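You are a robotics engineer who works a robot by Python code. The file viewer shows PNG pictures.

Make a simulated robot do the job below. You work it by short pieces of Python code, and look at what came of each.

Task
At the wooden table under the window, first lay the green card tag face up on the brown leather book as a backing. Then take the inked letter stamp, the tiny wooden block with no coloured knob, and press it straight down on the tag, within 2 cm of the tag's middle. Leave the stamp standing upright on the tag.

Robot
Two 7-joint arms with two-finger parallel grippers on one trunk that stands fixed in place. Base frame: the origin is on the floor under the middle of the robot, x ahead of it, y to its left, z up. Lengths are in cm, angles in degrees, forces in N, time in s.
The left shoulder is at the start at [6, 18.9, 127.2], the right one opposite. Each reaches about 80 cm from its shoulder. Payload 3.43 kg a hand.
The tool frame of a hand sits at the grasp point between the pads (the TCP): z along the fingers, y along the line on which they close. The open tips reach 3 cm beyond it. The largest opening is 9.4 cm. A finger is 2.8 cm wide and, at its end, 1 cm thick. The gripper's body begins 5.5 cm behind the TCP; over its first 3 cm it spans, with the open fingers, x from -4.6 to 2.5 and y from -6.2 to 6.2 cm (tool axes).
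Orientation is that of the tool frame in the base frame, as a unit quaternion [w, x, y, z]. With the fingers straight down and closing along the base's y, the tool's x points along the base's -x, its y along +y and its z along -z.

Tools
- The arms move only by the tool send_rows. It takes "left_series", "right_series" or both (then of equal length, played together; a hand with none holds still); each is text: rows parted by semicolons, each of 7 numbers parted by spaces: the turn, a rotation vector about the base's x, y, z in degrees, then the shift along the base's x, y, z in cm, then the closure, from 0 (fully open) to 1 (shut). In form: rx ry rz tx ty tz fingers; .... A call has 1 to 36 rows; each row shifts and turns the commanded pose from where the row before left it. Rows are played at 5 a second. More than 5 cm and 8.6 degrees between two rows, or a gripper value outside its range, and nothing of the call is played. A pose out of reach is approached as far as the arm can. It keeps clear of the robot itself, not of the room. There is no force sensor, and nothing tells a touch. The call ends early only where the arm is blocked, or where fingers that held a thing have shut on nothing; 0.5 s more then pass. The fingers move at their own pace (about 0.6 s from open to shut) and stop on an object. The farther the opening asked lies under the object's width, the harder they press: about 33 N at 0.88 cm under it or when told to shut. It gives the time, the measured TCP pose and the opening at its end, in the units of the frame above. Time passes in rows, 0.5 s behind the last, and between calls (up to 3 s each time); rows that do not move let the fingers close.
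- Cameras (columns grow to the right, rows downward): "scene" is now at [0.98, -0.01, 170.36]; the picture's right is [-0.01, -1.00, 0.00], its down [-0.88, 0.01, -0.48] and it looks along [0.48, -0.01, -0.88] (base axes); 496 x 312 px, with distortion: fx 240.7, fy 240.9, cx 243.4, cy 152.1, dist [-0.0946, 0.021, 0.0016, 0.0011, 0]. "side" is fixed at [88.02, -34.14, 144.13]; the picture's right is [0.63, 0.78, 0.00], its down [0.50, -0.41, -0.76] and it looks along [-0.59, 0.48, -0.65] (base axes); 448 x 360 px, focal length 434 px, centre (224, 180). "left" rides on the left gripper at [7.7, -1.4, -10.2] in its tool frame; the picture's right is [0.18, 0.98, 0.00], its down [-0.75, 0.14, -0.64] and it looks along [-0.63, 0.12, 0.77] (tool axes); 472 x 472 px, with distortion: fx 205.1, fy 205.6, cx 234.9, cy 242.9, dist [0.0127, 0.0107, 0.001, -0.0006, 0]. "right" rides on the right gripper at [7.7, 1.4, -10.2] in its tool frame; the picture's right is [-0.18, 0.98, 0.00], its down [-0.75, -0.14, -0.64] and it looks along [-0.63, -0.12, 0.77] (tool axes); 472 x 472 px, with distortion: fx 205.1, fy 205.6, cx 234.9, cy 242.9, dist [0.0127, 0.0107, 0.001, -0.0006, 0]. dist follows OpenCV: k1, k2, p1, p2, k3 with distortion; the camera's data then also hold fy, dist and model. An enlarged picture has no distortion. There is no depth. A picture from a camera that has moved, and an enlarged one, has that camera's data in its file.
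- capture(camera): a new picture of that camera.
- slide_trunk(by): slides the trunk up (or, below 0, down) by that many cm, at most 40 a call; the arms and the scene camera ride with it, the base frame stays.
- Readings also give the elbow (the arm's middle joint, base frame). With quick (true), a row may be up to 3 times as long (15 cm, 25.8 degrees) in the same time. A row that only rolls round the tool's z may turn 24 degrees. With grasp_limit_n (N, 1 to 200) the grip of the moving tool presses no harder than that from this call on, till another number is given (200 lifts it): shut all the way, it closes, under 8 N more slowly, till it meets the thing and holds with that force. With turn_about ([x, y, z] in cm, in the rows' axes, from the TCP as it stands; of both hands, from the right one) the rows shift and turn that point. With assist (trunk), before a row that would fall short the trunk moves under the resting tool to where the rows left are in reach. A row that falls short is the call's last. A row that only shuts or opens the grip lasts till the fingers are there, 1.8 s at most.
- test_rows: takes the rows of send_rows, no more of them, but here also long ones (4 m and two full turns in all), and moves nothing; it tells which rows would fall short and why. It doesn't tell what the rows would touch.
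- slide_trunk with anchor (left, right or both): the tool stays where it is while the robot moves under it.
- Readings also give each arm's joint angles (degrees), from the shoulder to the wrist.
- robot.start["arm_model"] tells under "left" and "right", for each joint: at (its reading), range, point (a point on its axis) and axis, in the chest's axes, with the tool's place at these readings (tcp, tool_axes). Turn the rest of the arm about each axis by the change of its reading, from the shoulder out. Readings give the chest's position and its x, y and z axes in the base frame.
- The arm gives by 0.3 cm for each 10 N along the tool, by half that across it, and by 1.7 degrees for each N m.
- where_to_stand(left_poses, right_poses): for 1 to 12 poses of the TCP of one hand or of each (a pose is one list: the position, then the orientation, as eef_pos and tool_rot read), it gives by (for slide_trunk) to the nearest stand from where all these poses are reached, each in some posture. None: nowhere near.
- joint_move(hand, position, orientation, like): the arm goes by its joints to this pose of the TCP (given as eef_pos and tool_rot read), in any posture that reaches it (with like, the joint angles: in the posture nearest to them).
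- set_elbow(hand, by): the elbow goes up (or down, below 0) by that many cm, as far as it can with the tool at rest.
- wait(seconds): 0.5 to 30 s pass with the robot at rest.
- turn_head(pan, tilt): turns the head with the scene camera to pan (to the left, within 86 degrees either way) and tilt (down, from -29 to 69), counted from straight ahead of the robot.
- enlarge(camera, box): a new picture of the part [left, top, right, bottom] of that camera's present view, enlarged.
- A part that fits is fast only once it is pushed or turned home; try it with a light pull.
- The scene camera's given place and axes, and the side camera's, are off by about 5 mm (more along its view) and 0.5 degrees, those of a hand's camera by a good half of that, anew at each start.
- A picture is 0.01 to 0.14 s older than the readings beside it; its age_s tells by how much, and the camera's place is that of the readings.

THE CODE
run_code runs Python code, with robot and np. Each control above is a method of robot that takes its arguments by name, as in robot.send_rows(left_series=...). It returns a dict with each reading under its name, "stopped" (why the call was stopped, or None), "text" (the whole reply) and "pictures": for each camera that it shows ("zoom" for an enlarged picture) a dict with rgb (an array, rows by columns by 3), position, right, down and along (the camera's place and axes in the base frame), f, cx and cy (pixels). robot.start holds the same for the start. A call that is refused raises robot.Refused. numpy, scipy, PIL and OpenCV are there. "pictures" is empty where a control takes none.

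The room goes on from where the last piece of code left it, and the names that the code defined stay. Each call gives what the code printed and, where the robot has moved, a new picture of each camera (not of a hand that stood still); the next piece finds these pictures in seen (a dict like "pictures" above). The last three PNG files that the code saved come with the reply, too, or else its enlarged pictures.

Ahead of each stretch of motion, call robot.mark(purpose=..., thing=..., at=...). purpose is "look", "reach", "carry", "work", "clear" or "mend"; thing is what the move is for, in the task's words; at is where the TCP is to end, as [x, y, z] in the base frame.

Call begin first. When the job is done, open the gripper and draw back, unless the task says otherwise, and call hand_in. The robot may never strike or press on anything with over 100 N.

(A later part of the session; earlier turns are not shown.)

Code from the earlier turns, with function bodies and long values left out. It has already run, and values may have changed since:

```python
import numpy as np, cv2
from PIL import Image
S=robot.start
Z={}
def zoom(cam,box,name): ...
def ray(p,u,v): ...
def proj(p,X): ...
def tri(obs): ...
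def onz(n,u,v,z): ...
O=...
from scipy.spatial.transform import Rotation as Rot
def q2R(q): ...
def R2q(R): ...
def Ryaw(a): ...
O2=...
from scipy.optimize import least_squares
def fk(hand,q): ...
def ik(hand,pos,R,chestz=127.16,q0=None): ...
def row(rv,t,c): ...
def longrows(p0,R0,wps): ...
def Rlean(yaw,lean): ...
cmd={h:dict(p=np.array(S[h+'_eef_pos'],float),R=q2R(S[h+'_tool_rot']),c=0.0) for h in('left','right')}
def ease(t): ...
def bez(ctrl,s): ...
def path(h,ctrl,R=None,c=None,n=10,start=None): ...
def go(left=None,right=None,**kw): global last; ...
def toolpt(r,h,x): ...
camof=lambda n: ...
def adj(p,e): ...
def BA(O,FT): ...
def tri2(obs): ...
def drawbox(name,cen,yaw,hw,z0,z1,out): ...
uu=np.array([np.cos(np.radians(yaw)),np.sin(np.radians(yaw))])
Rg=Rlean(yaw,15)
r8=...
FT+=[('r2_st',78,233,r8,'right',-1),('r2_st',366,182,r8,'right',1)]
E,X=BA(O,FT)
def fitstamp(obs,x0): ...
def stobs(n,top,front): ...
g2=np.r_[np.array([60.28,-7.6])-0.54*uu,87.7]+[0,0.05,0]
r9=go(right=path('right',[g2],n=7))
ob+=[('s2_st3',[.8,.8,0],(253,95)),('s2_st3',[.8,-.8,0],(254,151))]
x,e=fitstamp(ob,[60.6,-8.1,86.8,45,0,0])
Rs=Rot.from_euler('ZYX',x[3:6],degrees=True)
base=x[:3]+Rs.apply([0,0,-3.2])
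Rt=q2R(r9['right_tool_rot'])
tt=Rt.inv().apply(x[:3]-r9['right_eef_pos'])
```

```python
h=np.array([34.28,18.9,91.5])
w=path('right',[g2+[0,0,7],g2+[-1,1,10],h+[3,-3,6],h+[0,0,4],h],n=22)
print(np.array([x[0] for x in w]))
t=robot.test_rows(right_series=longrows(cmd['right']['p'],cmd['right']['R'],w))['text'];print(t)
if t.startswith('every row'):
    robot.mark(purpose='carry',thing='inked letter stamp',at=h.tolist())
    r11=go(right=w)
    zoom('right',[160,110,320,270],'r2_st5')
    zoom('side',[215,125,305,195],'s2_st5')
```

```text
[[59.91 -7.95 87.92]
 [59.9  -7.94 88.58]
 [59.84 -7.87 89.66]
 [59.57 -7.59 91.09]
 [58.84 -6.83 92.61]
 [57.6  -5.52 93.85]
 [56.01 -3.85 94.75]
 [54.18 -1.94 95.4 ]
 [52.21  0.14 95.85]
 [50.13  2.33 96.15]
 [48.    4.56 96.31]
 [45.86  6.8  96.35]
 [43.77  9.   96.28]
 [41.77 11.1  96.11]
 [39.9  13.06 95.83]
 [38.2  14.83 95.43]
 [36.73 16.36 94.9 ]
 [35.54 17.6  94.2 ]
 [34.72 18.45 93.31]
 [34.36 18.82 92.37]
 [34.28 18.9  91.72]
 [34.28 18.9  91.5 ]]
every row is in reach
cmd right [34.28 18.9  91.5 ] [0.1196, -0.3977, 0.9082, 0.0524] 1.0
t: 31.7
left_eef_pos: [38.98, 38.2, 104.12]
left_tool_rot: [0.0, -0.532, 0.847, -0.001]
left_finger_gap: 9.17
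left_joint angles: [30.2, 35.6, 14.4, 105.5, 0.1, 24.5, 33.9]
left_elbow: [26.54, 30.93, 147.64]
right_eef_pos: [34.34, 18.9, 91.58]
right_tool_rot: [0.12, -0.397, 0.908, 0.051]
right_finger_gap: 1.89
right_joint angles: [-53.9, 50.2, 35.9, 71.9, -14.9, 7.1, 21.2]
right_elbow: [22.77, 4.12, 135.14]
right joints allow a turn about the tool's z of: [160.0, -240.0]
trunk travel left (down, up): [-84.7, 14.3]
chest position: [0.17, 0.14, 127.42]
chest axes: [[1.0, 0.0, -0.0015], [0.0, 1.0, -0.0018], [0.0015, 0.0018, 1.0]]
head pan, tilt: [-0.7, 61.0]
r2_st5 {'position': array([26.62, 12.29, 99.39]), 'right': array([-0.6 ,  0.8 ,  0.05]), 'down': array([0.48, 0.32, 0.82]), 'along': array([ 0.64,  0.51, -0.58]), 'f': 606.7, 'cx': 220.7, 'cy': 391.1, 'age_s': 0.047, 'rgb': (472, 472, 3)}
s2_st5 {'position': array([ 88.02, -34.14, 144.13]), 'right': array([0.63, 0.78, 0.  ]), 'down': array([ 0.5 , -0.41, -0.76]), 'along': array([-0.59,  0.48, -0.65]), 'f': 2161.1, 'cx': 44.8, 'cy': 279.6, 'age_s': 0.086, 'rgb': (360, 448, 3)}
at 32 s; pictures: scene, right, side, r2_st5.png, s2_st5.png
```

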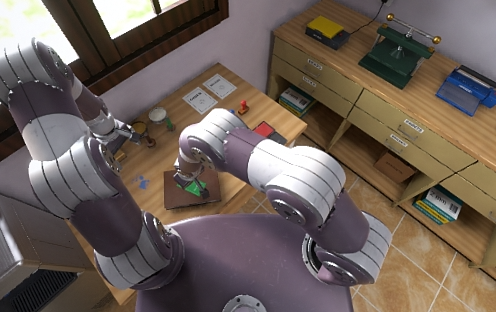

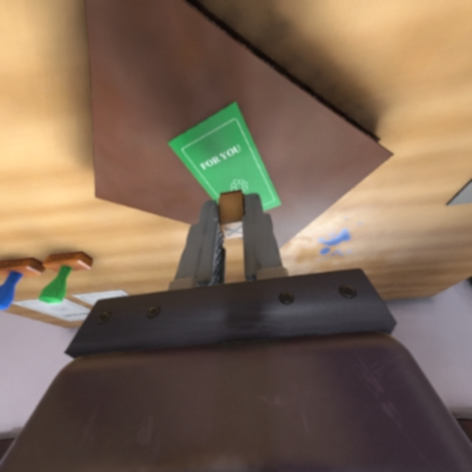

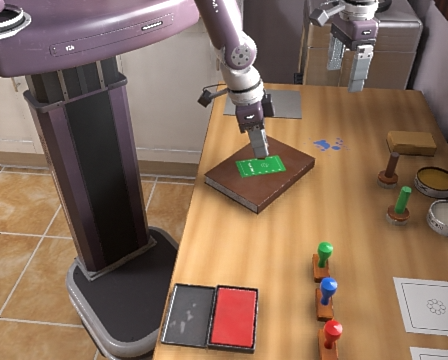

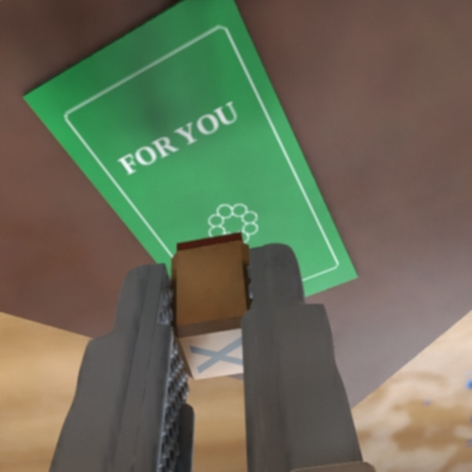

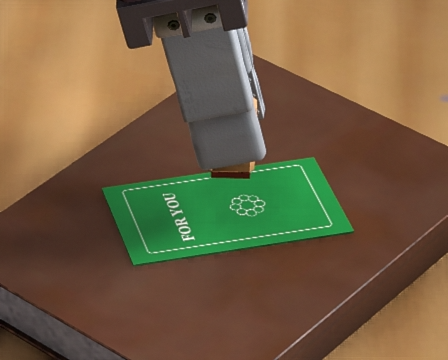

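```python
pr=adj(Z['r2_st5'],E['right'])
print('tag mid by hand cam',(onz(pr,23,95,84.82)+onz(pr,358,277,84.82))/2)
b=toolpt(r11,'right',[0.47,0,4.22]);print('stamp base',b)
pz=np.array([34.28,18.9,88.4])
robot.mark(purpose='work',thing='inked letter stamp',at=pz.tolist())
zs=[91.3,90.85,90.3,89.8,89.4,89.1,88.85,88.65,88.5,88.4,88.4,88.4]
r12=go(right=[(np.array([34.28,18.9,z]),Rg,1.0) for z in zs])
zoom('right',[160,110,320,270],'r2_st6')
zoom('side',[215,125,305,195],'s2_st6')
```

```text
tag mid by hand cam [34.7  19.24 84.82]
stamp base [34.78 19.36 87.38]
cmd right [34.28 18.9  88.4 ] [0.1196, -0.3977, 0.9082, 0.0524] 1.0
t: 34.3
left_eef_pos: [38.94, 38.16, 104.14]
left_tool_rot: [0.0, -0.532, 0.847, -0.001]
left_finger_gap: 9.17
left_joint angles: [30.3, 35.7, 14.4, 105.4, 0.1, 24.5, 33.8]
left_elbow: [26.49, 30.75, 147.69]
right_eef_pos: [34.22, 18.85, 88.91]
right_tool_rot: [0.12, -0.398, 0.908, 0.051]
right_finger_gap: 1.89
right_joint angles: [-53.9, 54.5, 36.9, 67.5, -16.9, 6.4, 23.2]
right_elbow: [22.79, 4.07, 132.74]
right joints allow a turn about the tool's z of: [160.0, -280.0]
trunk travel left (down, up): [-84.7, 14.3]
chest position: [0.1, 0.06, 127.46]
chest axes: [[1.0, -0.0001, -0.0008], [0.0001, 1.0, -0.0009], [0.0008, 0.0009, 1.0]]
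head pan, tilt: [-0.7, 61.0]
r2_st6 {'position': array([26.53, 12.24, 96.99]), 'right': array([-0.6 ,  0.8 ,  0.05]), 'down': array([0.48, 0.32, 0.82]), 'along': array([ 0.64,  0.51, -0.58]), 'f': 606.7, 'cx': 220.7, 'cy': 391.1, 'age_s': 0.037, 'rgb': (472, 472, 3)}
s2_st6 {'position': array([ 88.02, -34.14, 144.13]), 'right': array([0.63, 0.78, 0.  ]), 'down': array([ 0.5 , -0.41, -0.76]), 'along': array([-0.59,  0.48, -0.65]), 'f': 2161.1, 'cx': 44.8, 'cy': 279.6, 'age_s': 0.077, 'rgb': (360, 448, 3)}
at 34 s; pictures: scene, right, side, r2_st6.png, s2_st6.png
```

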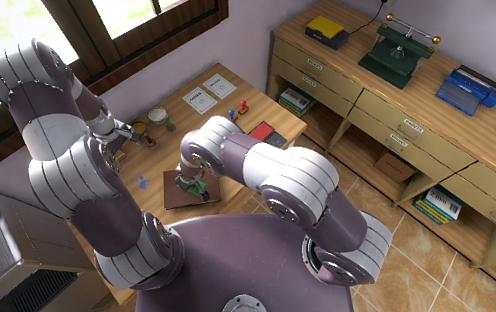

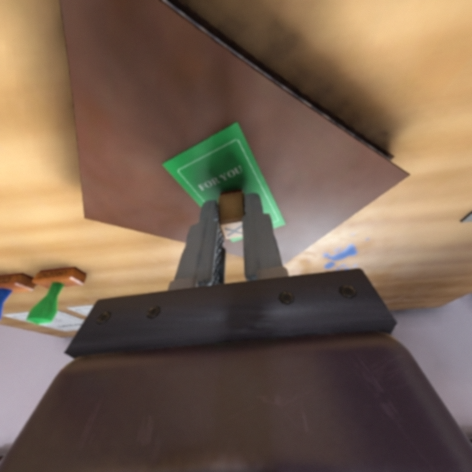

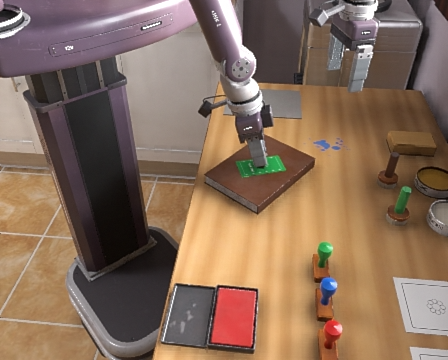

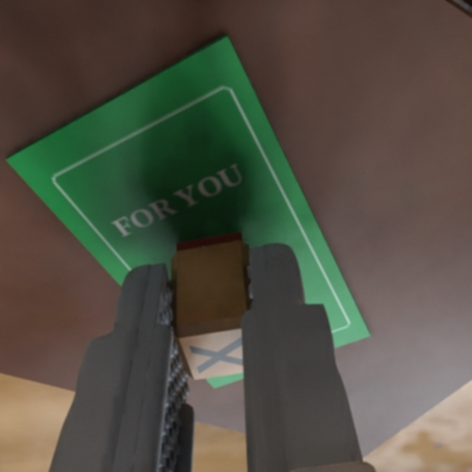

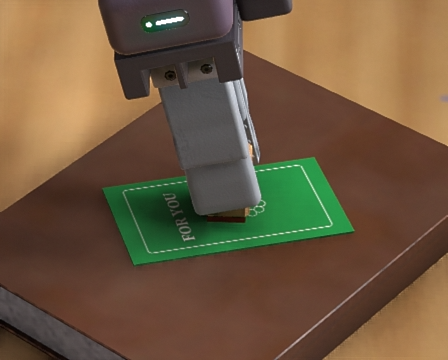

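```python
p=np.array([34.26,18.88,88.92]);endp=np.array([35.5,10,103.0])
w=[(np.array([34.27,18.89,88.7]),Rg,1.0),(p,Rg,1.0),(p,Rg,0.85),(p,Rg,0.7),(p,Rg,0.3)]
w+=path('right',[p+[0,0,8],p+[0,0,12],endp],c=0.0,n=13,start=dict(p=p,R=Rg,c=0.3))
t=robot.test_rows(right_series=longrows(cmd['right']['p'],cmd['right']['R'],w))['text'];print(t)
if t.startswith('every row'):
    robot.mark(purpose='clear',thing='inked letter stamp',at=endp.tolist())
    r13=go(right=w)
    zoom('side',[222,130,297,190],'s2_end')
    zoom('scene',[160,160,230,205],'scene_end')
```

```text
every row is in reach
cmd right [ 35.5  10.  103. ] [0.1196, -0.3977, 0.9082, 0.0524] 0.0
t: 38.7
left_eef_pos: [38.97, 38.2, 104.13]
left_tool_rot: [0.0, -0.532, 0.847, -0.001]
left_finger_gap: 9.17
left_joint angles: [30.3, 35.6, 14.4, 105.5, 0.2, 24.5, 33.7]
left_elbow: [26.33, 30.86, 148.03]
right_eef_pos: [35.4, 9.86, 103.32]
right_tool_rot: [0.12, -0.4, 0.907, 0.051]
right_finger_gap: 9.3
right_joint angles: [-43.9, 24.4, 36.0, 96.9, 5.7, 7.7, -9.1]
right_elbow: [21.86, -3.47, 146.86]
right joints allow a turn about the tool's z of: [210.0, -160.0]
trunk travel left (down, up): [-84.7, 14.3]
chest position: [0.21, 0.14, 127.42]
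chest axes: [[1.0, 0.0, -0.0014], [0.0, 1.0, -0.0014], [0.0014, 0.0014, 1.0]]
head pan, tilt: [-0.7, 61.0]
s2_end {'position': array([ 88.02, -34.14, 144.13]), 'right': array([0.63, 0.78, 0.  ]), 'down': array([ 0.5 , -0.41, -0.76]), 'along': array([-0.59,  0.48, -0.65]), 'f': 2593.3, 'cx': 11.9, 'cy': 299.5, 'age_s': 0.088, 'rgb': (360, 448, 3)}
scene_end {'position': array([  0.96,   0.17, 170.64]), 'right': array([-0.01, -1.  ,  0.  ]), 'down': array([-0.88,  0.01, -0.48]), 'along': array([ 0.48, -0.01, -0.88]), 'f': 1638.8, 'cx': 581.9, 'cy': -53.7, 'age_s': 0.046, 'rgb': (312, 496, 3)}
at 39 s; pictures: scene, right, side, s2_end.png, scene_end.png
```

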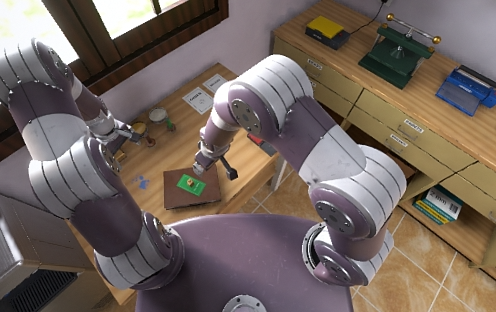

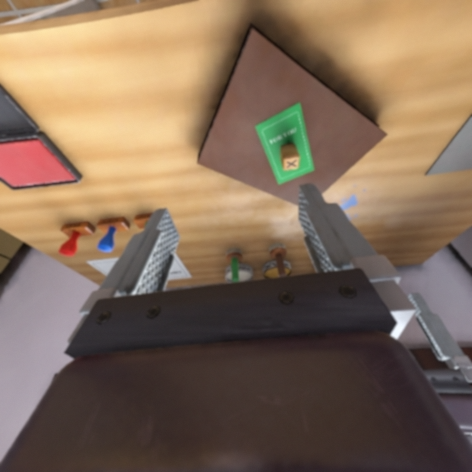

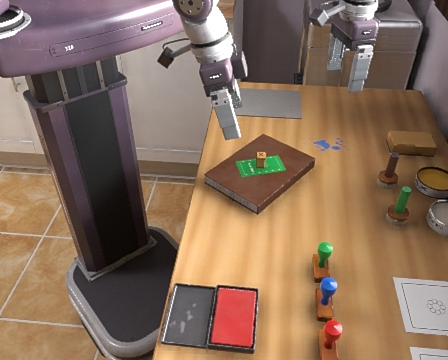

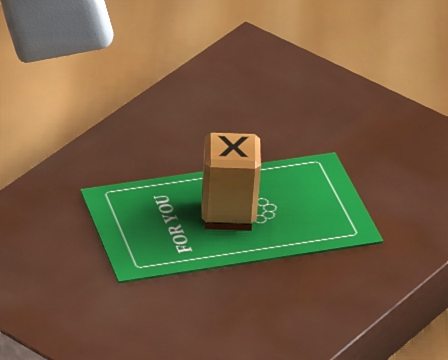

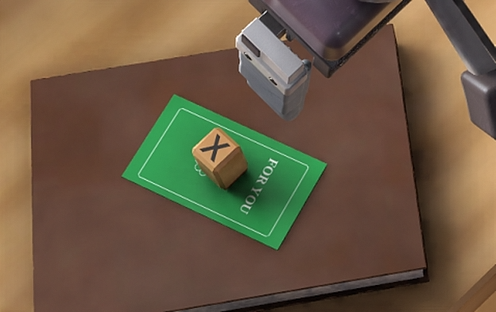

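```python
top,e=tri2([('s2_end',233,146.5),('scene_end',215,147)])
T=[tri2(o)[0] for o in [[('scene_end',278,249),('s2_end',80,189)],[('scene_end',122,176),('s2_end',335,152)],[('scene_end',175,94),('s2_end',383,240)],[('scene_end',327,163),('s2_end',119,281)]]]
m=np.mean(T,0);print(top,e,m,'off',np.linalg.norm((top-m)[:2]))
Image.fromarray(np.hstack([S['pictures']['side']['rgb'],seen['side']['rgb']])).save('cmp.png')
```

```text
[34.68 19.2  88.04] [0.02, 0.02] [34.65 19.28 84.85] off 0.08417250956646528
at 39 s; pictures: cmp.png
```

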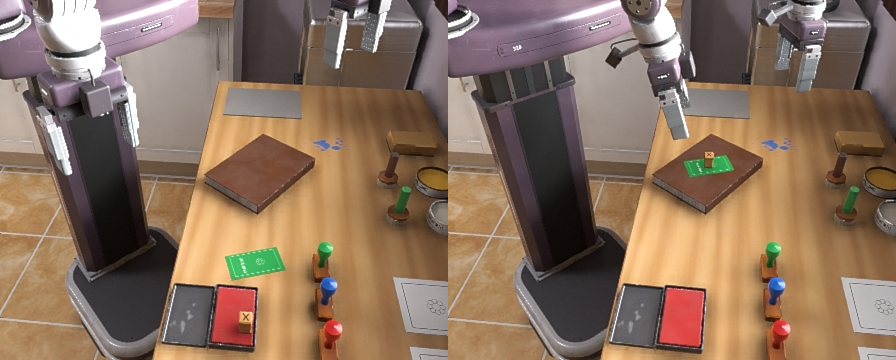

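Request:
hand_in()

```text
Handed in.
```

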